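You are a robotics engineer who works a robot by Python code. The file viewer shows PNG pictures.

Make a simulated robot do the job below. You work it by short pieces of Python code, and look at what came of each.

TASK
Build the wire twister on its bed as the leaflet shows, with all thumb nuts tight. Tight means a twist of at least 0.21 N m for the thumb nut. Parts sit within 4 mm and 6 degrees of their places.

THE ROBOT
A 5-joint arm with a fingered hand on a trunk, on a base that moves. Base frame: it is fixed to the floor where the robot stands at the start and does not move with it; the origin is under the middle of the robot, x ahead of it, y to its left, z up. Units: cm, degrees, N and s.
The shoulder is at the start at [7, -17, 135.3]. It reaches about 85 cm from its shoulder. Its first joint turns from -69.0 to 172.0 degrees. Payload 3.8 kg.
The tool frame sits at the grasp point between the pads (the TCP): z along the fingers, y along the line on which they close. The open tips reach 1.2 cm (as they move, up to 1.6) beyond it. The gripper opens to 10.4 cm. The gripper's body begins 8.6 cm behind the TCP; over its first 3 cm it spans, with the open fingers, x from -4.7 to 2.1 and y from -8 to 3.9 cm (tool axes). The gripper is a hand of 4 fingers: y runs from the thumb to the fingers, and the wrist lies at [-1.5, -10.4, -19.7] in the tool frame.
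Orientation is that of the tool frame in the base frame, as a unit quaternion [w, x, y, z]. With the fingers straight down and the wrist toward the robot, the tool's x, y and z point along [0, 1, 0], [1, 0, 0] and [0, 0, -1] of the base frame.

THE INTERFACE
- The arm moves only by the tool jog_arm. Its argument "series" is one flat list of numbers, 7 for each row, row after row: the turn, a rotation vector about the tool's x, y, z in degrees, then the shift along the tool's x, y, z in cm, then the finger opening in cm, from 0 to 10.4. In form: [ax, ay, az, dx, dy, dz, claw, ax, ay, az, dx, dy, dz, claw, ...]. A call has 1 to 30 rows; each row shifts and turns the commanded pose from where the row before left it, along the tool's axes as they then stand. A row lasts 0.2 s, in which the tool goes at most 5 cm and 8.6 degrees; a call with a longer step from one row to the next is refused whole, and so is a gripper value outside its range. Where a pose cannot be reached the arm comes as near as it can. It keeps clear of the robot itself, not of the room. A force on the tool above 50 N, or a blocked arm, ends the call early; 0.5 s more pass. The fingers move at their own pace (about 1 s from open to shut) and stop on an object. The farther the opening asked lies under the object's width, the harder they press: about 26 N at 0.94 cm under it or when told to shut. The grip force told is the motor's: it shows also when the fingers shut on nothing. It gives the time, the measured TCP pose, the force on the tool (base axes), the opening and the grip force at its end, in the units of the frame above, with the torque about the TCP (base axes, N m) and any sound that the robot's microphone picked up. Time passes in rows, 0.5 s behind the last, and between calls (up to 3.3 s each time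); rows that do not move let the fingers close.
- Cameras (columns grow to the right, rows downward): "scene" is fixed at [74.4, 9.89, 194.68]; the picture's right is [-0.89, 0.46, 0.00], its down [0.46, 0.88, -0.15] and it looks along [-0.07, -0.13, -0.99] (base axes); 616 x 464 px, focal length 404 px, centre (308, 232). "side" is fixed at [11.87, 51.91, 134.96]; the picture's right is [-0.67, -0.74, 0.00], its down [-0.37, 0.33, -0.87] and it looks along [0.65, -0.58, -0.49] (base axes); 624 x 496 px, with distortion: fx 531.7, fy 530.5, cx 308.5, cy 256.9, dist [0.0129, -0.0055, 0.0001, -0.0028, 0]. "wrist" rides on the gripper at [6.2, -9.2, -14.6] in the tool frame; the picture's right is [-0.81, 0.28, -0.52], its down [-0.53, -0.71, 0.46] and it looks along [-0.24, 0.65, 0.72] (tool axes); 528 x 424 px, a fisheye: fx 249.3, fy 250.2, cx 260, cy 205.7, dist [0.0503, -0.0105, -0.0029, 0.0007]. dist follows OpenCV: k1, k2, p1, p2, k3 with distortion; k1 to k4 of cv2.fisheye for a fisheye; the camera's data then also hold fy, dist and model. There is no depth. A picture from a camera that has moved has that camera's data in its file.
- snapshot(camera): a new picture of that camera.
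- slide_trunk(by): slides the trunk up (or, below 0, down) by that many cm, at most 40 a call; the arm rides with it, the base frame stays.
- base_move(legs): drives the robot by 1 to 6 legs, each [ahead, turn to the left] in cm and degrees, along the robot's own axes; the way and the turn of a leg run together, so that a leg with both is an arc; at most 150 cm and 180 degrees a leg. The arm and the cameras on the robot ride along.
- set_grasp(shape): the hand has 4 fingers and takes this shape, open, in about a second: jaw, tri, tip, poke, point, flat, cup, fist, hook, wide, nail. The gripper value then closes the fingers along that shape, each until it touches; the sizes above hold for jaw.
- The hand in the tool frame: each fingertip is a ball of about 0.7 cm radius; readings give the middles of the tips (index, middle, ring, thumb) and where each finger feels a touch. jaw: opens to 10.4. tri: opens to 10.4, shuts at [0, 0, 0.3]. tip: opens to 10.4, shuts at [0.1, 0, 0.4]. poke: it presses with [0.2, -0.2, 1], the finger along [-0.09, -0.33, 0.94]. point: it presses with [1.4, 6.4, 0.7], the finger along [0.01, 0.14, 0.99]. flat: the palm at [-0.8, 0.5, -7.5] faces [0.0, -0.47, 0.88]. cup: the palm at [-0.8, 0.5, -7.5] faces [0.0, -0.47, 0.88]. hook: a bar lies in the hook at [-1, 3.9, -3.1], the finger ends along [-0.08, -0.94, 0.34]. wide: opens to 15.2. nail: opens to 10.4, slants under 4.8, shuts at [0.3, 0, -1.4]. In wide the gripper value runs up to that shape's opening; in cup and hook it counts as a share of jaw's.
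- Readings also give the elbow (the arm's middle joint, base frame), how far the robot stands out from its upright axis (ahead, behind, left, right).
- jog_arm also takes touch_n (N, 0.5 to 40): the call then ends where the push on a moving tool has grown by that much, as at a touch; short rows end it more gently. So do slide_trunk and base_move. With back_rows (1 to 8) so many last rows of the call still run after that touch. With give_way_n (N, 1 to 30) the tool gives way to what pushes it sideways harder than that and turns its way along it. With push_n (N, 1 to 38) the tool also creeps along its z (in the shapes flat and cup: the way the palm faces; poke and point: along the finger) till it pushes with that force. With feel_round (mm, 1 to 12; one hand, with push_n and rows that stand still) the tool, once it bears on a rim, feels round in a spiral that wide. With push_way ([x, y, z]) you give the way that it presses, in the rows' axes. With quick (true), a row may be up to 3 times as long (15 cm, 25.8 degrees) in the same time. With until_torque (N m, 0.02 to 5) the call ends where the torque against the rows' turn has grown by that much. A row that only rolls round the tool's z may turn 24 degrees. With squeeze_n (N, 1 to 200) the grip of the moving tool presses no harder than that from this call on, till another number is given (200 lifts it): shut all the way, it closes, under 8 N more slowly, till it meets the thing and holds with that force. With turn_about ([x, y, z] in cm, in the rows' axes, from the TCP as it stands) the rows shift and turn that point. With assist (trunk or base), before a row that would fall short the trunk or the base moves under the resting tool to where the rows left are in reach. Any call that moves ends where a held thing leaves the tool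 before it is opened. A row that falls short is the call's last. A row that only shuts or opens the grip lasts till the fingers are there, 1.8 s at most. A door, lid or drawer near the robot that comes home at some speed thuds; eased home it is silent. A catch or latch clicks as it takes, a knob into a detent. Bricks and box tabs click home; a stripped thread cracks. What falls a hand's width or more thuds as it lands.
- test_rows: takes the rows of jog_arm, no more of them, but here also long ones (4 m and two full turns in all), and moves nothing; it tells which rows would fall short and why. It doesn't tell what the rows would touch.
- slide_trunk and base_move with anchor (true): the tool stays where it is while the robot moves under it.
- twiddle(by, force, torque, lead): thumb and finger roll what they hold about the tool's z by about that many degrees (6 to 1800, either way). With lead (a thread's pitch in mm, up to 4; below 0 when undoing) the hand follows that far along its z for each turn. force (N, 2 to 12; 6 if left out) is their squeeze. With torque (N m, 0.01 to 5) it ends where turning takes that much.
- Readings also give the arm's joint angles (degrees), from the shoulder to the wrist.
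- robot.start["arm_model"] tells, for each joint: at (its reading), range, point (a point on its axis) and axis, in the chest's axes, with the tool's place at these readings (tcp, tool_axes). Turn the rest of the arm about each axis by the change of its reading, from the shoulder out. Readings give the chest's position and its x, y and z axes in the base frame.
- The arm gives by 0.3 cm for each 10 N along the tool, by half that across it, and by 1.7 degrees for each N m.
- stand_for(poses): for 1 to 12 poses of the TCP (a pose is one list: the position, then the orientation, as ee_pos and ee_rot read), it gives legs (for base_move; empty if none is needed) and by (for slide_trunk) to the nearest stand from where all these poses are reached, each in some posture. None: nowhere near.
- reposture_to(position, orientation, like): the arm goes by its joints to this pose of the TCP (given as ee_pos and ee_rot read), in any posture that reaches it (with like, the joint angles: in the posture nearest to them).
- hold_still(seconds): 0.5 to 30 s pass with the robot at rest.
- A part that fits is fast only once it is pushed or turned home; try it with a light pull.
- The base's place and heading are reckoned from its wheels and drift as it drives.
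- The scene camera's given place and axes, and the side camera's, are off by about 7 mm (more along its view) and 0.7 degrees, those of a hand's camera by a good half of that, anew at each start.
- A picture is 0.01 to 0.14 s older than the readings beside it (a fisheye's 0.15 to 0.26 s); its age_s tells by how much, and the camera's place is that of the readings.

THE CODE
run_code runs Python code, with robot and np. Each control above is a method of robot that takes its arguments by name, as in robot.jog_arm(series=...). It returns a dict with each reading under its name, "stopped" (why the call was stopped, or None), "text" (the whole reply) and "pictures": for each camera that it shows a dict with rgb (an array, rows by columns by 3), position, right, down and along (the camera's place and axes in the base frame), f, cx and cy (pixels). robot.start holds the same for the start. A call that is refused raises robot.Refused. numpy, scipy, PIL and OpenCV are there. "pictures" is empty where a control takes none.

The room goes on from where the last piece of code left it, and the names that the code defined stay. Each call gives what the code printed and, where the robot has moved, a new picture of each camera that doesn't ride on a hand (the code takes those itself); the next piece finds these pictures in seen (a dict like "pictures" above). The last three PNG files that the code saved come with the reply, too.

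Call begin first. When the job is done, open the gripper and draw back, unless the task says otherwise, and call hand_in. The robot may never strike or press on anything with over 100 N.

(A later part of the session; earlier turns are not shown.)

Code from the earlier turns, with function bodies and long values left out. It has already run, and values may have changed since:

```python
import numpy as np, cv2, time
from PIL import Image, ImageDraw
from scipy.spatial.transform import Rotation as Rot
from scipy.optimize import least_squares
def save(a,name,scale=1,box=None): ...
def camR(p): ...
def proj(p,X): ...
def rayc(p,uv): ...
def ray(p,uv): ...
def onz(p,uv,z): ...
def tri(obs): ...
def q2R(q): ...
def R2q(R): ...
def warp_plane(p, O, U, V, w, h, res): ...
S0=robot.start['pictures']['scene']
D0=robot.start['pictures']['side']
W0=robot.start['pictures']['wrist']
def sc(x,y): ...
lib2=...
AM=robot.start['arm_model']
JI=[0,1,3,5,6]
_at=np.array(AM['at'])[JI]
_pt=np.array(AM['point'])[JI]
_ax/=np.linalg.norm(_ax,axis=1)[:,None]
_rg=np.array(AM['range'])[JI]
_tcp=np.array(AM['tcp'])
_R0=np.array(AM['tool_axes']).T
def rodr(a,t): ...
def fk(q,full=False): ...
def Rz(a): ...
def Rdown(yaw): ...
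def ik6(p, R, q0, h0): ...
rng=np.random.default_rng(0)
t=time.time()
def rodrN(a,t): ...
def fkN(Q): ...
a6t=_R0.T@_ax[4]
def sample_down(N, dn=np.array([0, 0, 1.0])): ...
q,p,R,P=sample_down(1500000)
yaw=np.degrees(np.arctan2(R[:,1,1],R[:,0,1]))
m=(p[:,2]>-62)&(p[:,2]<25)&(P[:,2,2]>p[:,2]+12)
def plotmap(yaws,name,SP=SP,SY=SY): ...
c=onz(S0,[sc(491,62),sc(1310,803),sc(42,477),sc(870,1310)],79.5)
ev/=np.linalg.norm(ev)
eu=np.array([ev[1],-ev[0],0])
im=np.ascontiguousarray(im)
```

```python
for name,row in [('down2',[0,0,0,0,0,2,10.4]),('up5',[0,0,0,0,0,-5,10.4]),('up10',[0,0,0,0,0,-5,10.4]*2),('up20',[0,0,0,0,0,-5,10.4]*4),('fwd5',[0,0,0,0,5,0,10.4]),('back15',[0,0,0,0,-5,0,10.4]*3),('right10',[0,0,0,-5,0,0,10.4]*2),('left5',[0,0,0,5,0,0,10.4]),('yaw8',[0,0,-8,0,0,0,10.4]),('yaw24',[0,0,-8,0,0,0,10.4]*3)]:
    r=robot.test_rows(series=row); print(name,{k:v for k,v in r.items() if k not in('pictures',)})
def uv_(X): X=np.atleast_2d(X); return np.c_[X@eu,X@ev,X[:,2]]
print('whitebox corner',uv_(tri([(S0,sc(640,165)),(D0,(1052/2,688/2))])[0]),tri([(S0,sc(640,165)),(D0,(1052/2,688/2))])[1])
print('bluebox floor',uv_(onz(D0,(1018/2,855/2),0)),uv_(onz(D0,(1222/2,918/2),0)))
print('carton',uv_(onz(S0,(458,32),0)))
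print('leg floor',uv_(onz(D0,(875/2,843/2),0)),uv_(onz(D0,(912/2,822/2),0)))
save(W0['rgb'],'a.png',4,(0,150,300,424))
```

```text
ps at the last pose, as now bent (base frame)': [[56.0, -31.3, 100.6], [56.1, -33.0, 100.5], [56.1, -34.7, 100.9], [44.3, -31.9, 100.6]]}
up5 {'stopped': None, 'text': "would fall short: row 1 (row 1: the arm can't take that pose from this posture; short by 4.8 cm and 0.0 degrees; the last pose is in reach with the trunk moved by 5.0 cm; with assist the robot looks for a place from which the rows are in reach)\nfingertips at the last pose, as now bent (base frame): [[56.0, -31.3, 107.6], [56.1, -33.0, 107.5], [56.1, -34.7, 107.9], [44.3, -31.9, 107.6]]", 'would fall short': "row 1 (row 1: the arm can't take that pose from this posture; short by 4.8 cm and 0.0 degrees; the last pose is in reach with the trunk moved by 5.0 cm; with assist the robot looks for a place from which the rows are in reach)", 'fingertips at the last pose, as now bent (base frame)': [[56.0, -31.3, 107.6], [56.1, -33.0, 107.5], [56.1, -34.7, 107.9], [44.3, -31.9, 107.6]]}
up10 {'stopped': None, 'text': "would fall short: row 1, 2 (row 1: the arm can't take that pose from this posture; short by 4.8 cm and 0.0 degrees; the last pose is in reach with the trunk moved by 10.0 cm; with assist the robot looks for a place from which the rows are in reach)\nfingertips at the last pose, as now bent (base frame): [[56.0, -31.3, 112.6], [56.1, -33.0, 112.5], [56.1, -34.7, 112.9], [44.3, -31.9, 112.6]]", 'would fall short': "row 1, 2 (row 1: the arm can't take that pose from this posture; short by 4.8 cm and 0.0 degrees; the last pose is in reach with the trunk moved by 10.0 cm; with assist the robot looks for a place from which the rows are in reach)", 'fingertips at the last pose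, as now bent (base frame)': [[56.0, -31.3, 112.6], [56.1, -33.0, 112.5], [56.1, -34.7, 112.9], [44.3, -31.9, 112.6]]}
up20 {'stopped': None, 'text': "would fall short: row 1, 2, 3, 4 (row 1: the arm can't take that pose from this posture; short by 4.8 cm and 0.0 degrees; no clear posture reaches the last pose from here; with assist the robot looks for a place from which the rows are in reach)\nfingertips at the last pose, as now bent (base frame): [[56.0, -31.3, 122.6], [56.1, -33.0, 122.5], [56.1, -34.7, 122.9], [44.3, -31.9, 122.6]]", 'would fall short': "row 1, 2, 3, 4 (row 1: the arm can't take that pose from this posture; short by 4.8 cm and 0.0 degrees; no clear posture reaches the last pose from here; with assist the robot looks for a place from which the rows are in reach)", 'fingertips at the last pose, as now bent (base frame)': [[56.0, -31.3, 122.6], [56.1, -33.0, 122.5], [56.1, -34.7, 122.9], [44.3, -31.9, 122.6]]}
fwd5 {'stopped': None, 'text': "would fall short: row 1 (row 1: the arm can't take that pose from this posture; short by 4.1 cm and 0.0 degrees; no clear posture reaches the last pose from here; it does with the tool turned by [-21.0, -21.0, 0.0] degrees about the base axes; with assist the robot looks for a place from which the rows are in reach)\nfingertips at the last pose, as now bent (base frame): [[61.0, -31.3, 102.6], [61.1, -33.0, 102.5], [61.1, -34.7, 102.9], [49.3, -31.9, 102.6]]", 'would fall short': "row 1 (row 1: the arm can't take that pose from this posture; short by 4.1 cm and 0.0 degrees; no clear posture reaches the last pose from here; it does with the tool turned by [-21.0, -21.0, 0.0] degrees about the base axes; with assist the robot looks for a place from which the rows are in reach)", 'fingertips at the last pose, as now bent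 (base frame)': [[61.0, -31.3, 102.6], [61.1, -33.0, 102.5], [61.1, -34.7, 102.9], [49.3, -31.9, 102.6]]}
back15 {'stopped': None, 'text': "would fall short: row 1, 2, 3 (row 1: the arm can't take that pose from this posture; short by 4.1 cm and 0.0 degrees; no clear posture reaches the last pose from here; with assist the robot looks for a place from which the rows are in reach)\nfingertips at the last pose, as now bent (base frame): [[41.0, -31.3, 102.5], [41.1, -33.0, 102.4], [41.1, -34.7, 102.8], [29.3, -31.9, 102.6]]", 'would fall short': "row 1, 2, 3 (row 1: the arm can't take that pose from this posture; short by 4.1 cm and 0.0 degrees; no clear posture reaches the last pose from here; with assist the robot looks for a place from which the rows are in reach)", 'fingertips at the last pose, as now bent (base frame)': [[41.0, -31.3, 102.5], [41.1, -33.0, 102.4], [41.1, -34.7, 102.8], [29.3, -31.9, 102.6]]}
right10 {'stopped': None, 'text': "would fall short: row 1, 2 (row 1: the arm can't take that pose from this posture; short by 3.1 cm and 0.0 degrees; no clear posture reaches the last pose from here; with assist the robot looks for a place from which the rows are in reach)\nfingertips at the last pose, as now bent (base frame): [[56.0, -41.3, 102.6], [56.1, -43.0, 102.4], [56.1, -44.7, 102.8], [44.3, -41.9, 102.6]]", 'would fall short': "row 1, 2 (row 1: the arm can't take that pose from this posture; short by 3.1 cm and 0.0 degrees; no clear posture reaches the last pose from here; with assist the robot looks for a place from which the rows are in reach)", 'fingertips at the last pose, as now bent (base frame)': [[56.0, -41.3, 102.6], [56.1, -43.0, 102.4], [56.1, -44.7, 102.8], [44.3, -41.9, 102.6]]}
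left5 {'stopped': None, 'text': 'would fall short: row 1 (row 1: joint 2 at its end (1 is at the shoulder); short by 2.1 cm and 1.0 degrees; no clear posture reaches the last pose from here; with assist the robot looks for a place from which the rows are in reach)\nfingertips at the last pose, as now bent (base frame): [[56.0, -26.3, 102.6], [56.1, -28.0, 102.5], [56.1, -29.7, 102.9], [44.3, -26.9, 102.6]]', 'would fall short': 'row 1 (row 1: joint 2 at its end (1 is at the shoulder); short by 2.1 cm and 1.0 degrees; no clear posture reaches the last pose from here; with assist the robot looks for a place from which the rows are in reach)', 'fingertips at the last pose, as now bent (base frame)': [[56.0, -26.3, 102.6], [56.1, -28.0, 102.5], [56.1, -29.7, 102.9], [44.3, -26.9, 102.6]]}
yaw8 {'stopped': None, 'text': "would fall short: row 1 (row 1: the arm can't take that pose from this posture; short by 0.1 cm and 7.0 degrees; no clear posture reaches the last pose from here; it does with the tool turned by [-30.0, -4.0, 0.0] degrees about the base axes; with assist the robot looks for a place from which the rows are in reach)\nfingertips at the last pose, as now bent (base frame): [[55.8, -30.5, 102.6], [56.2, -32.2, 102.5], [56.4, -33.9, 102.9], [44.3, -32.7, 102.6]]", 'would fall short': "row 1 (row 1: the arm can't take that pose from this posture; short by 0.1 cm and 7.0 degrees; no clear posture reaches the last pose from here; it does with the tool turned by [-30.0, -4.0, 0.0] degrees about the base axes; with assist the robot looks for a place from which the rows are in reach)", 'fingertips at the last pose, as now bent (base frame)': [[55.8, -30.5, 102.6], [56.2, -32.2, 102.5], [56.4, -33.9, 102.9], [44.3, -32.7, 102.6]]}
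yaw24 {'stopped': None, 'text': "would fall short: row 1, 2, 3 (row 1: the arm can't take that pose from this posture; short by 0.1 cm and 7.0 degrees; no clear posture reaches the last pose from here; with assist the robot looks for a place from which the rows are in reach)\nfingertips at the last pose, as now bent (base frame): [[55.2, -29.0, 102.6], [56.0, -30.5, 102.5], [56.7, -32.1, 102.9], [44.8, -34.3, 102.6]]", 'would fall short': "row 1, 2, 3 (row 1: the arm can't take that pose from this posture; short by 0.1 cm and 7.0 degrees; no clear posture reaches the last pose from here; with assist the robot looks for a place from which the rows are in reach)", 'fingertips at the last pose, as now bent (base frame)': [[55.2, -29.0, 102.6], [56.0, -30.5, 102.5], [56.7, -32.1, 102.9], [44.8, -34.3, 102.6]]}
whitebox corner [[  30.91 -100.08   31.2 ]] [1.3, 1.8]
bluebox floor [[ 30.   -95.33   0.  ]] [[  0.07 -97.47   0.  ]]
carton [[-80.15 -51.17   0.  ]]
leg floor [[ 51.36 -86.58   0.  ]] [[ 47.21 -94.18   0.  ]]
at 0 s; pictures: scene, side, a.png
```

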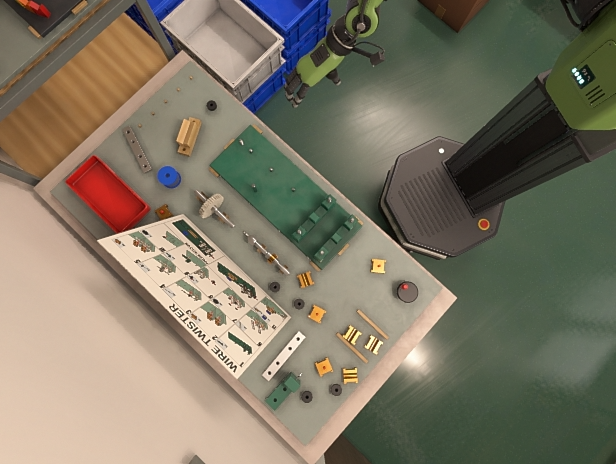

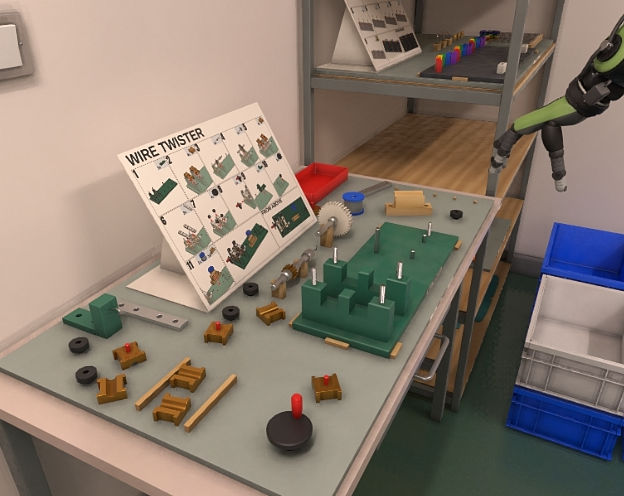

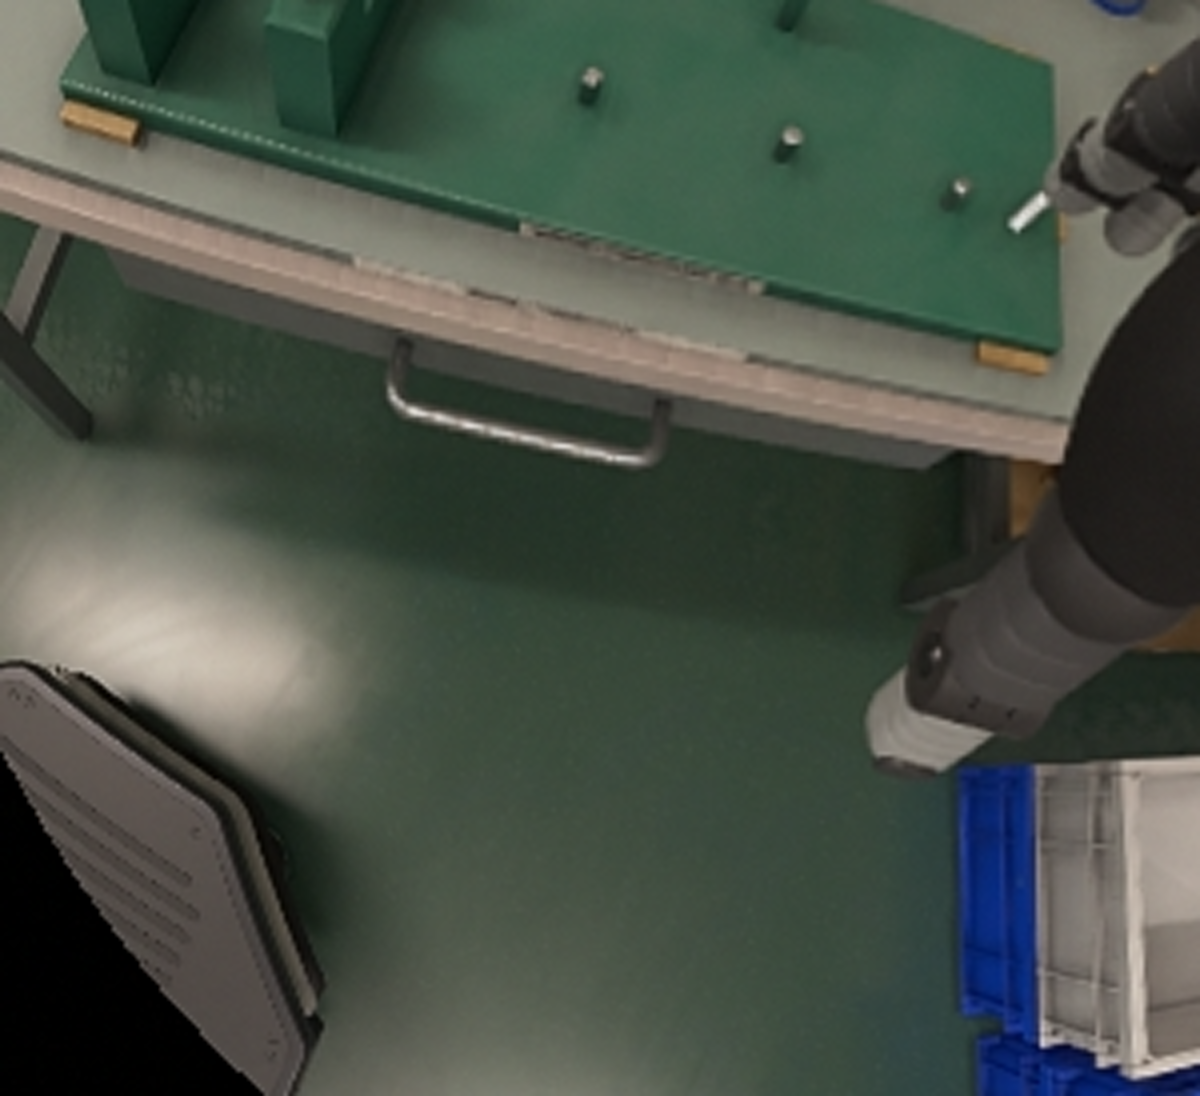

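```python
def brief(r):
    ex={k:v for k,v in r.items() if k not in ('text','pictures','time_s','ee_pos','ee_rot','wrist_force','torque','finger_gap','grip_force','shape','fingertips','joint angles','elbow','trunk travel left (down, up)','robot x, y, heading','stands out','chest position','chest axes') and v is not None}
    R=q2R(r['ee_rot'])
    print('t',r['time_s'],'p',r['ee_pos'],'yaw %.1f'%np.degrees(np.arctan2(R[1,1],R[0,1])),'z',R[:,2].round(3).tolist(),'chest',r['chest position'],'q',[r['joint angles'][i] for i in JI],'F',r['wrist_force'],ex)
for row in ([0,0,0,0,0,-1,10.4],[0,0,0,0,0,-2,10.4],[0,0,0,0,0,-4,10.4],[0,0,0,0,0,4,10.4],[0,0,0,0,0,3,10.4],[0,0,0,0,2,0,10.4],[0,0,0,0,-2,0,10.4]):
    r=robot.jog_arm(series=row); brief(r)
print(r['pictures'].keys())
```

```text
t 0.7 p [50.3, -31.85, 103.07] yaw 0.2 z [0.006, 0.003, -1.0] chest [0.01, -0.15, 135.32] q [-52.4, 138.0, 115.1, -24.7, 138.0] F [0.4, 0.2, 0.4] {'out of reach, approached as far as the arm can': "row 1 (row 1: the arm can't take that pose from this posture; short by 0.8 cm and 0.0 degrees)", "joints allow a turn about the tool's z of": [0.0, 0.0]}
t 1.4 p [50.25, -31.8, 103.3] yaw 0.2 z [0.01, 0.007, -1.0] chest [0.01, -0.15, 135.32] q [-52.0, 137.5, 115.3, -24.6, 137.6] F [-1.3, 0.2, 0.0] {'out of reach, approached as far as the arm can': "row 1 (row 1: the arm can't take that pose from this posture; short by 1.7 cm and 0.0 degrees)", "joints allow a turn about the tool's z of": [0.0, 0.0]}
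t 2.1 p [50.36, -31.83, 103.51] yaw 0.3 z [0.014, 0.011, -1.0] chest [0.0, -0.17, 135.32] q [-51.5, 137.4, 115.4, -24.4, 137.4] F [0.1, -0.1, -0.1] {'out of reach, approached as far as the arm can': "row 1 (row 1: the arm can't take that pose from this posture; short by 3.8 cm and 0.0 degrees)", "joints allow a turn about the tool's z of": [0.0, 0.0]}
t 2.7 p [50.32, -31.93, 103.4] yaw 0.3 z [0.011, 0.009, -1.0] chest [0.01, -0.16, 135.32] q [-51.9, 137.6, 115.3, -24.5, 137.6] F [-0.5, -0.1, -0.3] {'out of reach, approached as far as the arm can': "row 1 (row 1: the arm can't take that pose from this posture; short by 3.7 cm and 0.0 degrees)", "joints allow a turn about the tool's z of": [0.0, 0.0]}
t 3.3 p [50.26, -31.84, 103.1] yaw 0.3 z [0.006, 0.0, -1.0] chest [0.02, -0.15, 135.32] q [-52.5, 138.1, 115.1, -24.9, 137.8] F [-0.2, -0.1, -0.2] {'out of reach, approached as far as the arm can': "row 1 (row 1: the arm can't take that pose from this posture; short by 2.8 cm and 0.0 degrees)", "joints allow a turn about the tool's z of": [0.0, 0.0]}
t 4.0 p [51.21, -31.92, 103.33] yaw 0.2 z [0.001, -0.001, -1.0] chest [0.0, -0.17, 135.32] q [-53.0, 139.9, 113.2, -23.2, 139.8] F [0.5, 0.6, -0.6] {'out of reach, approached as far as the arm can': "row 1 (row 1: the arm can't take that pose from this posture; short by 1.1 cm and 0.0 degrees)", "joints allow a turn about the tool's z of": [0.0, 0.0]}
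t 4.7 p [50.3, -31.83, 103.0] yaw -0.0 z [0.004, 0.001, -1.0] chest [-0.02, -0.2, 135.32] q [-52.6, 138.4, 115.1, -24.8, 138.2] F [-0.2, 1.0, -0.8] {'out of reach, approached as far as the arm can': "row 1 (row 1: the arm can't take that pose from this posture; short by 1.0 cm and 0.0 degrees)", "joints allow a turn about the tool's z of": [0.0, 0.0]}
dict_keys([])
at 5 s; pictures: scene, side
```

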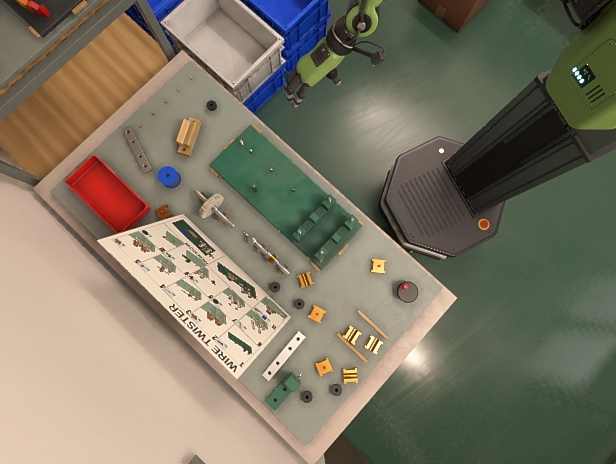

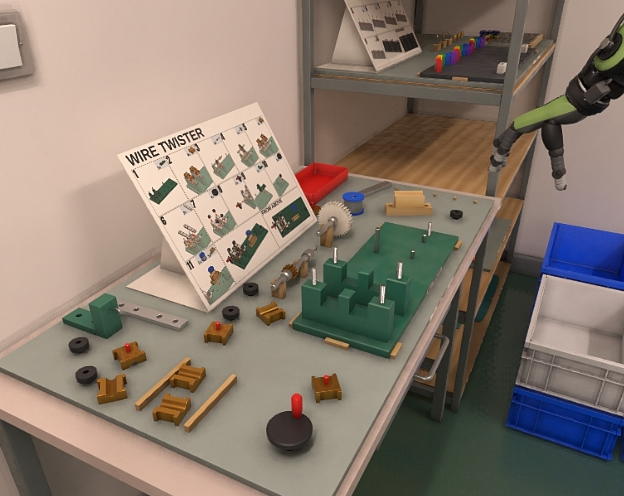

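```python
lib3=r'''
STD=('text','pictures','time_s','ee_pos','ee_rot','wrist_force','torque','finger_gap','grip_force','shape','fingertips','joint angles','elbow','trunk travel left (down, up)','robot x, y, heading','stands out','chest position','chest axes',"joints allow a turn about the tool's z of")
class G: pass
G.r=None; G.TO=np.array([-19.29,0.,0.]); G.claw=10.4; G.log=[]
def o2t(p): return Rz(G.TO[0])@np.array(p,float)+[G.TO[1],G.TO[2],0]
def t2o(p): return Rz(-G.TO[0])@(np.array(p,float)-[G.TO[1],G.TO[2],0])
def tool(r=None):
    r=r or G.r; return o2t(r['ee_pos']), Rz(G.TO[0])@q2R(r['ee_rot'])
def yawof(R): return float(np.degrees(np.arctan2(R[1,1],R[0,1])))
def chest(r=None):
    r=r or G.r; A=np.array(r['chest axes']).T; return o2t(r['chest position']), float(np.degrees(np.arctan2(A[1,0],A[0,0])))+G.TO[0]
def base():
    c,th=chest(); return np.array([c[0],c[1],th])
def qnow(): return np.array([G.r['joint angles'][i] for i in JI])
def wrap(a): return (a+180)%360-180
def st(tag=''):
    r=G.r; p,R=tool(); ex={k:v for k,v in r.items() if k not in STD and v is not None}
    F=Rz(G.TO[0])@np.array(r['wrist_force']); M=Rz(G.TO[0])@np.array(r['torque'])
    print(tag,'p',p,'yaw %.1f'%yawof(R),'tilt',np.degrees(R[:2,2]).round(1),'base',base().round(1),'h %.1f'%r['chest position'][2],'q',qnow().round().astype(int),'F',F.round(1),'M',M,'gap',r['finger_gap'],'grip',r['grip_force'],ex if ex else '')
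def call(name,**k):
    r=getattr(robot,name)(**k); G.r=r; G.log.append((name,k,r['text'])); return r
def ikz(xy,R,q0):
    # arm joints for tool x,y (chest frame) and orientation; z is left free
    def f(q):
        p,RR=fk(q); return np.r_[p[:2]-xy,30*Rot.from_matrix(RR@R.T).as_rotvec()]
    q=np.array(q0,float)
    for it in range(40):
        e=f(q)
        if np.abs(e).max()<1e-4: break
        J=np.stack([(f(q+np.eye(5)[i]*.01)-e)/.01 for i in range(5)],1)
        d=-np.linalg.solve(J.T@J+1e-6*np.eye(5),J.T@e); d*=min(1,12/np.abs(d).max()); q=q+d
    return q,np.abs(f(q)).max()
def inlim(q,m=2): return bool(((q>_rg[:,0]+m)&(q<_rg[:,1]-m)).all())
def fkT(q,b=None,h=None,full=False):
    if b is None: b=base()
    if h is None: h=G.r['chest position'][2]
    p,R,P=fk(q,True); Z=Rz(b[2]); o=np.array([b[0],b[1],h])
    return (Z@p+o,Z@R,P@Z.T+o) if full else (Z@p+o,Z@R)
def rows_for(poses,claw):
    out=[]
    for (p0,R0),(p1,R1) in zip(poses[:-1],poses[1:]):
        out+=list(np.degrees(Rot.from_matrix(R0.T@R1).as_rotvec()))+list(R0.T@(p1-p0))+[claw]
    return [float(x) for x in out]
def trunk(by,**k):
    while abs(by)>39: 
        call('slide_trunk',by=float(np.sign(by)*39),**k); by-=np.sign(by)*39
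        if G.r['stopped']: return G.r
    return call('slide_trunk',by=float(by),**k)
def snap(cam='wrist'):
    p=dict(robot.snapshot(camera=cam)['pictures'][cam]); return p
'''
open('lib3.py','w').write(lib3); exec(lib3)
G.r=r; st()
q=qnow(); print(fkT(q)[0])
R=Rdown(0); q1,e=ikz(np.array([50,-45.]),R,q); print(q1,e,fk(q1)[0])
r=trunk(10); st('trunk')
b=base(); p1,R1=fkT(q1); print('aim',p1)
r=call('reposture_to',position=list(map(float,t2o(p1))),orientation=R2q(Rz(-G.TO[0])@R1),like=[q1[0],q1[1],0,q1[2],0,q1[3],q1[4]]); st('rep'); print(fkT(qnow())[0], r['time_s'], r['stands out'])
```

```text
p [ 36.96 -46.66 103.  ] yaw -19.3 tilt [ 0.3 -0. ] base [ -0.1  -0.2 -19.3] h 135.3 q [-53 138 115 -25 138] F [ 0.1  1.  -0.8] M [-0.04  0.03  0.02] gap 10.37 grip 0.0 {'out of reach, approached as far as the arm can': "row 1 (row 1: the arm can't take that pose from this posture; short by 1.0 cm and 0.0 degrees)"}
[ 36.89 -46.72 103.07]
[-53.   119.98  95.6   -5.59 119.98] 1.4459220331275446e-05 [ 50.   -45.   -34.58]
trunk p [ 36.98 -46.59 112.9 ] yaw -19.3 tilt [ 0.2 -0.1] base [ -0.   -0.  -19.3] h 145.3 q [-53 138 115 -25 138] F [-0.1  0.9 -0.2] M [-0.01  0.   -0.01] gap 10.37 grip 0.1 
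aim [ 32.31 -59.02 110.76]
rep p [ 32.22 -59.12 110.93] yaw -19.3 tilt [ 0.2 -0.1] base [ -0.    0.  -19.3] h 145.3 q [-53 120  96  -5 120] F [ 0.1 -0.3 -0.4] M [0.01 0.01 0.  ] gap 10.36 grip 0.1 
[ 32.26 -59.03 110.83] 7.8 [57.6, 27.2, 30.9, 54.3]
at 8 s; pictures: scene, side
```

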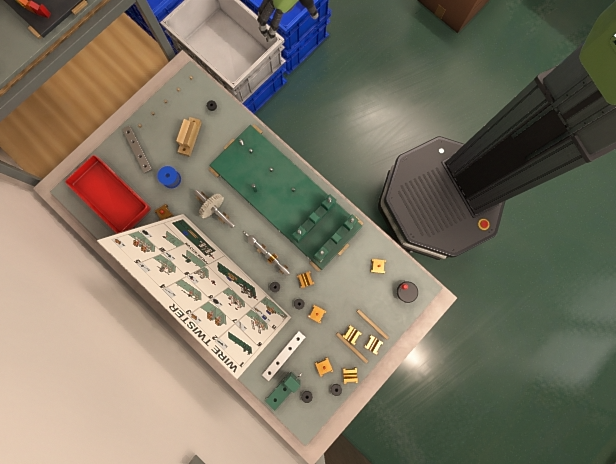

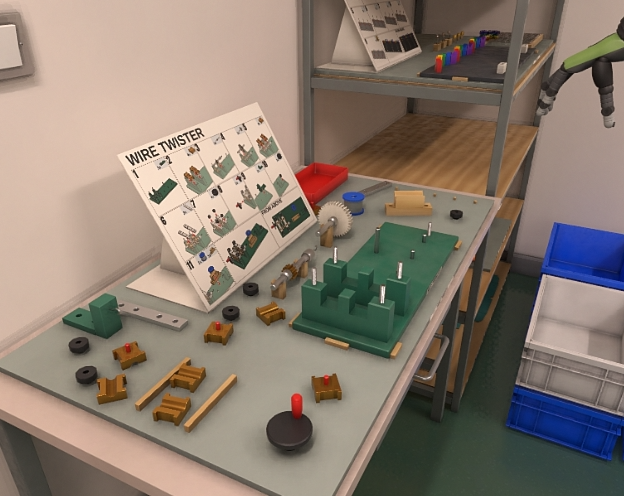

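```python
lib4=r'''
def camT(p,TO=None):
    # picture dict with its pose put into the table frame
    TO=G.TO if TO is None else TO
    p=dict(p); Z=Rz(TO[0]); p['position']=Z@np.array(p['position'])+[TO[1],TO[2],0]
    for k in('right','down','along'): p[k]=Z@np.array(p[k])
    return p
CAMP=np.array([6.2,-9.2,-14.6]); CAMR=np.array([[-.8111,.2743,-.5166],[-.5323,-.7122,.4576],[-.2424,.6461,.7237]]).T
LEGS=[(49,53.5,5.5,10.5),(49,53.5,-89,-84),(99,103.5,5.5,10.5),(99,103.5,-89,-84),(50,103,6,10),(50,103,-89,-84),(-40,32,-150,-94),(45,110,-200,-93.5),(108,130,-300,300),(-120,-78,-100,-48)]
def rectd(P,r):
    dx=np.maximum(np.maximum(r[0]-P[:,0],P[:,0]-r[1]),0); dy=np.maximum(np.maximum(r[2]-P[:,1],P[:,1]-r[3]),0); return np.hypot(dx,dy)
_oct=np.array([[29.5,12],[16,27],[-12,27],[-27.5,12],[-27.5,-12],[-12,-27],[16,-27],[29.5,-12],[29.5,12]])
def _dens(P,n=6): return np.concatenate([np.linspace(a,b,n,endpoint=False) for a,b in zip(P[:-1],P[1:])])
OCT=np.concatenate([_dens(_oct),_dens(_oct)*.6,[[0,0],[0,31],[5,31],[-5,31]]]); COL=_dens(np.array([[14,14],[-26,14],[-26,-14],[14,-14],[14,14]]))
def base_clear(b):
    Z=Rz(b[2])[:2,:2]; P=OCT@Z.T+b[:2]; C=COL@Z.T+b[:2]
    return min(min(rectd(P,r).min() for r in LEGS), rectd(C,(43,107,-95,16)).min())
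def legs_path(b,legs):
    b=np.array(b,float); out=[b.copy()]
    for d,t in legs:
        n=int(max(abs(d)/3,abs(t)/6,1))+1
        for i in range(n):
            a=np.radians(b[2]+t/n/2); b[:2]+=d/n*np.array([np.cos(a),np.sin(a)])*np.sinc(t/n/360); b[2]+=t/n; out.append(b.copy())
    return np.array(out)
HAND=np.array([[0,0,0,1.5],[-1,3,-3,3.5],[-1,0,-8,4.5],[0,-4,-5,3],[-1,-4,-11,4.5],[-1.5,-7,-15,4.5],[-1.5,-10.4,-19.7,5.5],[6.2,-9.2,-14.6,3]])
def spheres(q,b,h):
    p,R,P=fkT(q,b,h,True); S=[np.c_[HAND[:,:3]@R.T+p,HAND[:,3]]]
    S.append(np.c_[np.linspace(P[3],P[2],6),np.full(6,6.)]); S.append(np.c_[np.linspace(P[2],P[1],6),np.full(6,7.)])
    return np.concatenate(S)
LB=np.array([81.3,-14.6,79.8]); LS=np.array([.487,0,.873]); LN=np.array([-.873,0,.487])
def leaf_d(X):
    d=X-LB; s=np.clip(d@LS,0,30.8); v=np.clip(d[:,1],-43,0); return np.linalg.norm(d-s[:,None]*LS-v[:,None]*[0,1,0],axis=1)
def boxd(X,lo,hi): return np.linalg.norm(np.maximum(np.maximum(np.array(lo)-X,X-np.array(hi)),0),axis=1)
def arm_clear(q,b,h,ztop=92):
    S=spheres(q,b,h); X=S[:,:3]
    d=np.minimum.reduce([leaf_d(X),boxd(X,(45,-95,0),(107,16,ztop)),boxd(X,(45,-200,0),(110,-93.5,200)),107.5-X[:,0]])
    return float((d-S[:,3]).min())
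def goq(q1,**k):
    p1,R1=fkT(q1)
    return call('reposture_to',position=[float(x) for x in t2o(p1)],orientation=R2q(Rz(-G.TO[0])@R1),like=[float(x) for x in (q1[0],q1[1],0,q1[2],0,q1[3],q1[4])])
def jogq(q1,claw=None,step=1.,**k):
    # along the straight line in joint space, by jog rows
    q0=qnow(); claw=G.claw if claw is None else claw
    n=1
    while True:
        ps=[fkT(q0+(q1-q0)*i/n) for i in range(n+1)]; ps[0]=tool()
        rows=np.array(rows_for(ps,claw)).reshape(-1,7)
        if np.linalg.norm(rows[:,:3],axis=1).max()<7*step and np.linalg.norm(rows[:,3:6],axis=1).max()<4*step: break
        n+=1
    for i in range(0,n,30):
        r=call('jog_arm',series=[float(x) for x in rows[i:i+30].ravel()],**k)
        if r['stopped']: break
    return r
'''
open('lib4.py','w').write(lib4); exec(lib4)
G.TO0=G.TO.copy()
W0T=camT(W0); S0T=camT(S0); D0T=camT(D0)
print('left leg',onz(W0T,(21,259),0), 'right leg',onz(W0T,(228,300),0))
def cam_of(q,b,h):
    p,R=fkT(q,b,h); Rc=R@CAMR; return dict(W0,position=p+R@CAMP,right=Rc[:,0],down=Rc[:,1],along=Rc[:,2])
def plan_view(X,b,q0,h0,px=(190,130),dist=18,nrm=LN,clear=4,wn=12):
    def f(v):
        c=cam_of(v[:5],b,v[5]); d=c['position']-X; D=np.linalg.norm(d)
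        return np.r_[(proj(c,X)[0]-px)/25,(D-dist),wn*(d/D-nrm),5*max(0,clear-arm_clear(v[:5],b,v[5])),(v[:5]-q0)*.005]
    r=least_squares(f,np.r_[q0,h0],bounds=(np.r_[_rg[:,0]+4,112],np.r_[_rg[:,1]-4,147]),max_nfev=60)
    v=r.x; c=cam_of(v[:5],b,v[5]); d=c['position']-X
    return v,r.cost,proj(c,X)[0],np.linalg.norm(d),np.degrees(np.arccos(d@nrm/np.linalg.norm(d))),arm_clear(v[:5],b,v[5])
for b in ([22,-14,25],[26,-20,40]):
  b=np.array(b,float); print(b,base_clear(b))
  for s_,v_ in ((22,-10),(22,-22),(22,-34),(12,-10),(12,-22),(12,-34)):
    X=LB+LS*s_+[0,v_,0]; o=plan_view(X,b,qnow(),125); print(s_,v_,o[0].round(),np.round(o[1],1),o[2].round(),np.round(o[3:],1))
```

```text
left leg [51.51 10.43 -0.  ] right leg [ 53.74 -89.93   0.  ]
[ 22. -14.  25.] 2.395035317117106
22 -10 [-51. 120.  93.  -7. 120. 125.] 391.5 [235.  74.] [18.1 27.3 -1.4]
22 -22 [-51. 119.  92.  -7. 120. 125.] 402.3 [353. 205.] [16.5 13.3 -1.5]
22 -34 [-43. 111.  88. -16. 124. 127.] 412.8 [316. 333.] [19.6 40.5 -1.1]
12 -10 [-52. 120.  93.  -7. 119. 125.] 409.3 [149. 156.] [19.9 36.1 -1.5]
12 -22 [-53. 119.  93.  -7. 119. 125.] 413.7 [252. 274.] [18.  27.3 -1.5]
12 -34 [-53. 118.  92.  -7. 119. 125.] 496.5 [339. 368.] [22.9 45.8 -1.5]
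[ 26. -20.  40.] 0.0
22 -10 [-52. 120.  95.  -6. 119. 125.] 583.9 [344. 249.] [11.3  7.2 -2.5]
22 -22 [-53. 120.  95.  -6. 119. 125.] 706.0 [438. 432.] [17.1 49.  -2.5]
22 -34 [-53. 120.  95.  -6. 119. 125.] 835.2 [460. 509.] [27.3 65.7 -2.5]
12 -10 [-53. 120.  95.  -6. 119. 125.] 605.2 [192. 319.] [15.5 43.5 -2.5]
12 -22 [-53. 120.  95.  -6. 119. 125.] 695.4 [276. 468.] [20.2 56.3 -2.5]
12 -34 [-53. 120.  95.  -6. 119. 125.] 835.6 [341. 535.] [29.3 67.5 -2.5]
at 8 s; pictures: none, as the robot has not moved
```

```python
lib5=r'''
LEGS[0]=(49,53.5,7,13); LEGS[4]=(50,103,7,13); LEGS[2]=(99,103.5,7,13)
def boxd(X,lo,hi):
    d=np.maximum(np.array(lo)-X,X-np.array(hi)); return np.linalg.norm(np.maximum(d,0),axis=1)+np.minimum(d.max(1),0)
def leaf_d(X):
    d=X-LB; return boxd(np.c_[d@LS,d[:,1],d@LN],(0,-43,-8),(30.8,0,0))
def cam_of(q,b,h):
    p,R=fkT(q,b,h); Rc=R@CAMR; return dict(W0,position=p+R@CAMP,right=Rc[:,0],down=Rc[:,1],along=Rc[:,2])
def arm_clear(q,b,h,ztop=92):
    S=spheres(q,b,h); X=S[:,:3]
    d=np.minimum.reduce([leaf_d(X),boxd(X,(45,-95,0),(107,16,80)),boxd(X,(48,-63,0),(80,-16,ztop)),boxd(X,(45,-200,0),(110,-93.5,200)),107.5-X[:,0]])
    return float((d-S[:,3]).min())
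def path_clear(qa,qb,b,h,**k): return min(arm_clear(qa+(qb-qa)*t,b,h,**k) for t in np.linspace(0,1,12))
'''
open('lib5.py','w').write(lib5); exec(lib5)
def plan_view(X,b,q0,h0,px=(190,130),dist=17,nrm=LN,clear=4,wn=8):
    def f(v):
        c=cam_of(v[:5],b,v[5]); d=c['position']-X; D=np.linalg.norm(d)
        return np.r_[(proj(c,X)[0]-px)/25,(D-dist)*.7,wn*(d/D-nrm),5*max(0,clear-arm_clear(v[:5],b,v[5])),(v[:5]-q0)*.005]
    r=least_squares(f,np.r_[q0,h0],bounds=(np.r_[_rg[:,0]+4,112],np.r_[_rg[:,1]-4,147]),max_nfev=60)
    v=r.x; c=cam_of(v[:5],b,v[5]); d=c['position']-X
    return v,r.cost,proj(c,X)[0],np.linalg.norm(d),np.degrees(np.arccos(d@nrm/np.linalg.norm(d))),arm_clear(v[:5],b,v[5])
for b in ([20,-12,20],[18,-8,15],[20,-20,35]):
  b=np.array(b,float); print(b,base_clear(b))
  for s_,v_ in ((22,-10),(22,-22),(22,-34),(12,-10),(12,-22),(12,-34)):
    X=LB+LS*s_+[0,v_,0]; o=plan_view(X,b,qnow(),135); print(s_,v_,o[0].round(),np.round(o[1],1),o[2].round(),np.round(o[3:],1))
```

```text
[ 20. -12.  20.] 4.249957052892443
22 -10 [-42. 143. 117. -71.  81. 119.] 4.6 [144. 122.] [19.4 11.9  4. ]
22 -22 [-55. 134. 108. -78.  72. 128.] 3.5 [156. 101.] [19.   8.7  4. ]
22 -34 [-62. 111.  86. -42. 129. 135.] 3.4 [151. 109.] [19.2  7.9  4. ]
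12 -10 [-56. 136. 122. -78. 111. 122.] 6.7 [151. 130.] [21.4  7.2  3.9]
12 -22 [-53. 113.  94.  -7. 117. 133.] 38.1 [226. 210.] [26.7 22.7  3.4]
12 -34 [-53. 111.  92.  -7. 116. 134.] 63.9 [284. 265.] [27.8 29.   3.3]
[18. -8. 15.] 4.5757404852926555
22 -10 [-36. 143. 111. -58.  89. 114.] 5.2 [145. 127.] [19.7 13.7  4. ]
22 -22 [-51. 138. 102. -66.  71. 124.] 3.4 [155. 102.] [19.1  8.8  4. ]
22 -34 [-55. 119.  84. -44. 101. 129.] 3.6 [158. 108.] [19.3 10.9  4. ]
12 -10 [-52. 123.  96. -14. 119. 129.] 37.5 [150. 138.] [27.7 26.7  3.7]
12 -22 [-53. 117.  88. -12. 116. 130.] 24.7 [164. 167.] [25.7 19.8  3.7]
12 -34 [-54. 110.  79. -17. 110. 129.] 13.9 [142. 160.] [23.  15.1  3.8]
[ 20. -20.  35.] 3.5018012710394686
22 -10 [-51. 102. 106. -17. 144. 136.] 21.2 [250. 127.] [25.  15.1  3.8]
22 -22 [ -32.   81.  117.  -29. -103.  129.] 4.4 [151. 116.] [19.2 11.   4. ]
22 -34 [-51.  87.  87.  -5.  97. 142.] 50.1 [352. 206.] [25.4 12.3  3.3]
12 -10 [-52. 112.  99.  -1.  69. 134.] 45.9 [257. 211.] [27.6 30.9  3.8]
12 -22 [-54. 111.  98.  -1. 112. 135.] 71.9 [308. 302.] [27.7 27.8  3.6]
12 -34 [-54. 109.  98.  -1. 111. 136.] 141.0 [357. 379.] [31.6 39.1  3.6]
at 8 s; pictures: none, as the robot has not moved
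```

```python
lib6=r'''
def ttd(b0,b1,back):
    d=np.array(b1[:2])-b0[:2]; L=np.linalg.norm(d)
    if L<0.3: return [[0,wrap(b1[2]-b0[2])]]
    a=np.degrees(np.arctan2(d[1],d[0]))+(180 if back else 0)
    return [[0,wrap(a-b0[2])],[-L if back else L,0],[0,wrap(b1[2]-a)]]
def eval_legs(b0,legs,q,h,**k):
    P=legs_path(b0,legs); return min(base_clear(b) for b in P), min(arm_clear(q,b,h,**k) for b in P)
def plan_drive(b1,b0=None,q=None,h=None,bc=3,ac=4):
    b0=base() if b0 is None else np.array(b0,float); b1=np.array(b1,float); q=qnow() if q is None else q; h=G.r['chest position'][2] if h is None else h
    bc=min(bc,base_clear(b0)-.3,base_clear(b1)-.3); cands=[]
    for d0 in (0,-6,-12,-20,-30,8):
        for d1 in (0,6,12,20,30,-8):
            a=b0+[d0*np.cos(np.radians(b0[2])),d0*np.sin(np.radians(b0[2])),0]; c=b1-[d1*np.cos(np.radians(b1[2])),d1*np.sin(np.radians(b1[2])),0]
            for back in (0,1):
                legs=[[d0,0]]+ttd(a,c,back)+[[d1,0]]; legs=[[float(x),float(y)] for x,y in legs if abs(x)>.05 or abs(y)>.1]
                cands.append((sum(abs(x)+abs(y)*.6 for x,y in legs)+3*len(legs),legs))
    cands.sort(key=lambda c:c[0])
    for c,legs in cands:
        P=legs_path(b0,legs)
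        if min(base_clear(b) for b in P)<bc: continue
        if min(arm_clear(q,b,h) for b in P)<ac: continue
        return legs
    return None
def drive(b1,**k):
    legs=plan_drive(b1,**k)
    if legs is None: raise RuntimeError('no drive path')
    if legs: call('base_move',legs=legs)
    return legs
def seth(h,**k):
    d=h-G.r['chest position'][2]
    if abs(d)>0.02: trunk(d,**k)
    return G.r
PICS={}
def shot(name=None):
    p=camT(snap()); p['r']=G.r; p['TO']=G.TO.copy(); p['tool']=tool()
    if name: PICS[name]=p
    return p
'''
open('lib6.py','w').write(lib6); exec(lib6)
print(np.round(drive([18,-8,15]),1)); st('drive')
p=shot('o1'); save(p['rgb'],'a.png',2)
```

```text
[[  0.  -18.7]
 [ 15.5   0. ]
 [  0.   53. ]
 [  6.    0. ]]
drive p [ 77.07 -40.42 110.74] yaw 13.7 tilt [-0.2  0. ] base [17.8 -8.5 13.6] h 145.4 q [-53 120  96  -5 120] F [ 0.2 -0.4 -0.3] M [ 0.03 -0.02  0.  ] gap 10.36 grip 0.0
at 14 s; pictures: scene, side, a.png
```

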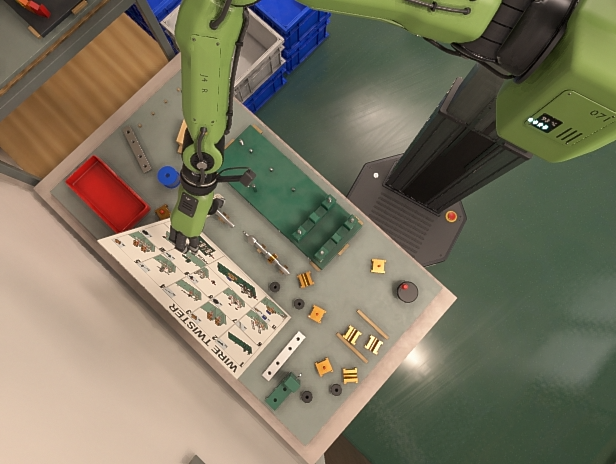

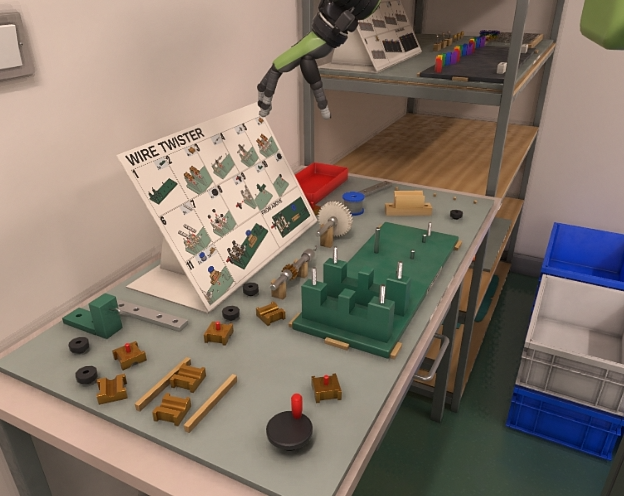

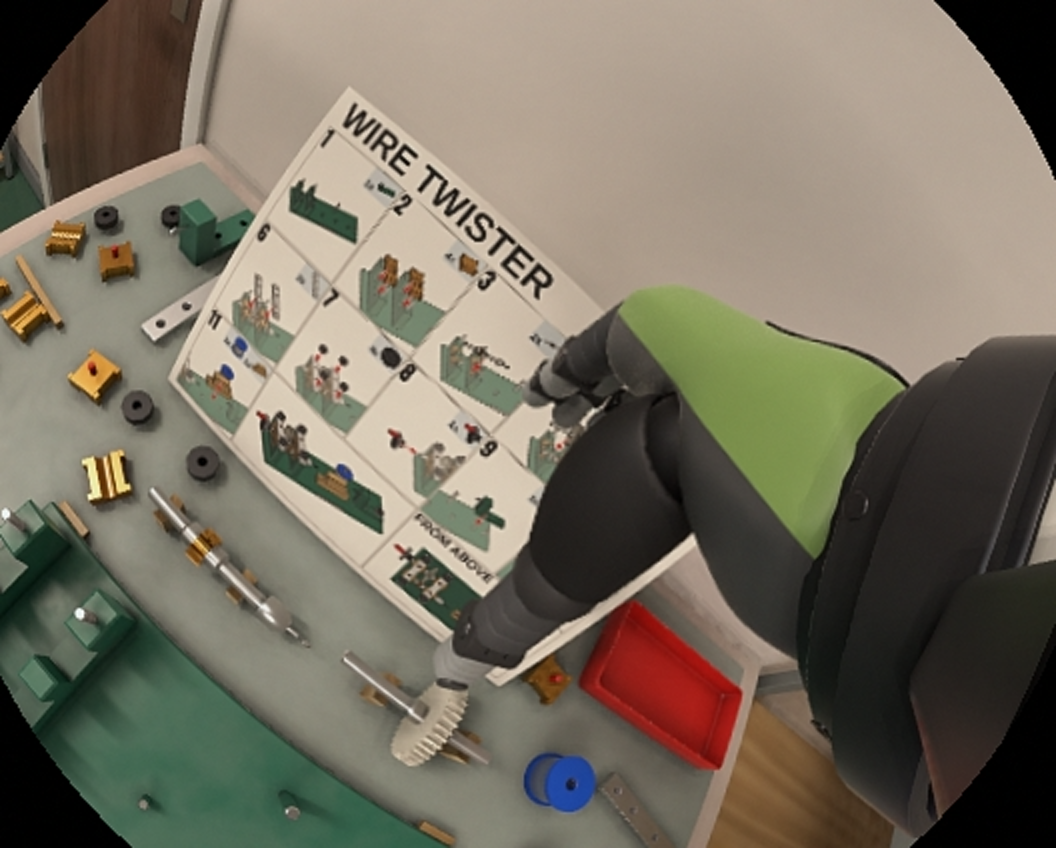

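```python
call('set_grasp',shape='tip'); print(G.r['fingertips'])
def grip(c,**k):
    G.claw=c; return call('jog_arm',series=[0,0,0,0,0,0,float(c)],**k)
grip(0.5); st('shut'); print(G.r['fingertips'])
def go_view(v,ac=3):
    q0=qnow(); b=base(); h0=G.r['chest position'][2]; h=max(h0,v[5])
    while path_clear(q0,v[:5],b,h)<ac and h<148: h+=2
    h=min(h,148.5)
    assert path_clear(q0,v[:5],b,h)>=ac, 'no path'
    if h>h0+.1: seth(h)
    jogq(v[:5]); 
    if G.r['stopped']: st('STOP'); raise RuntimeError
    seth(v[5]); call('hold_still',seconds=.5)
b=base(); qs=np.array([-50,135,100,-60,80.])
for i,(s_,v_) in enumerate(((20,-9),(20,-21),(20,-33))):
    X=LB+LS*s_+[0,v_,0]; o=plan_view(X,b,qs,126,dist=18,clear=4.5); print(s_,v_,o[0].round(),np.round(o[1],1),o[2].round(),np.round(o[3:],1))
    go_view(o[0]); st(); p=shot('L%d'%i)
    im=warp_plane(p,LB+LS*29+[0,min(0.5,v_+11),0],[0,-1,0],-LS,22,21,45); save(im,'abc'[i]+'.png')
```

```text
[[0.07, 5.77, 0.19], [-0.84, -0.3, -4.51], [-2.5, -0.65, -5.1], [0.03, -5.94, 0.2]]
shut p [ 77.22 -40.36 110.76] yaw 13.7 tilt [-0.2  0. ] base [18.1 -8.5 13.6] h 145.3 q [-53 120  96  -5 120] F [-0.4 -0.9  0.2] M [0.02 0.02 0.  ] gap 0.71 grip 0.0 {'mean force': [-0.17, -0.08, -0.1]}
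[[0.17, 0.58, 0.33], [-0.96, -0.4, -4.79], [-2.5, -0.79, -5.7], [-0.07, -0.93, 0.15]]
20 -9 [-37. 143. 116. -61. 102. 113.] 5.6 [148. 134.] [20.9 14.6  4.5]
 p [ 87.74 -33.31 104.79] yaw 35.4 tilt [ 39.2 -30.8] base [18.  -8.4 13.6] h 113.5 q [-37 143 116 -61 102] F [0.1 0.4 0. ] M [-0.   -0.03 -0.02] gap 0.34 grip 0.1 {'mean force': [-0.02, 0.05, -0.02]}
20 -21 [-50. 138. 107. -68.  78. 123.] 3.1 [161. 110.] [20.1 10.   4.5]
 p [ 87.86 -42.57 108.11] yaw 33.6 tilt [ 32.2 -45.6] base [18.  -8.4 13.6] h 122.5 q [-50 138 108 -69  78] F [ 0.4 -0.3 -0.3] M [-0.   -0.01  0.01] gap 0.34 grip 0.1 {'mean force': [-0.33, 0.17, 0.13]}
20 -33 [-45. 116.  92. -47.  86. 124.] 3.1 [161. 110.] [20.1 10.   4.5]
 p [ 85.61 -57.68 103.98] yaw 13.9 tilt [ 20.8 -42.3] base [18.  -8.4 13.6] h 124.4 q [-45 116  93 -48  85] F [-0.4  0.  -0.4] M [ 0.    0.   -0.01] gap 0.34 grip 0.1 {'mean force': [0.35, 0.07, -0.23]}
at 32 s; pictures: scene, side, a.png, b.png, c.png
```

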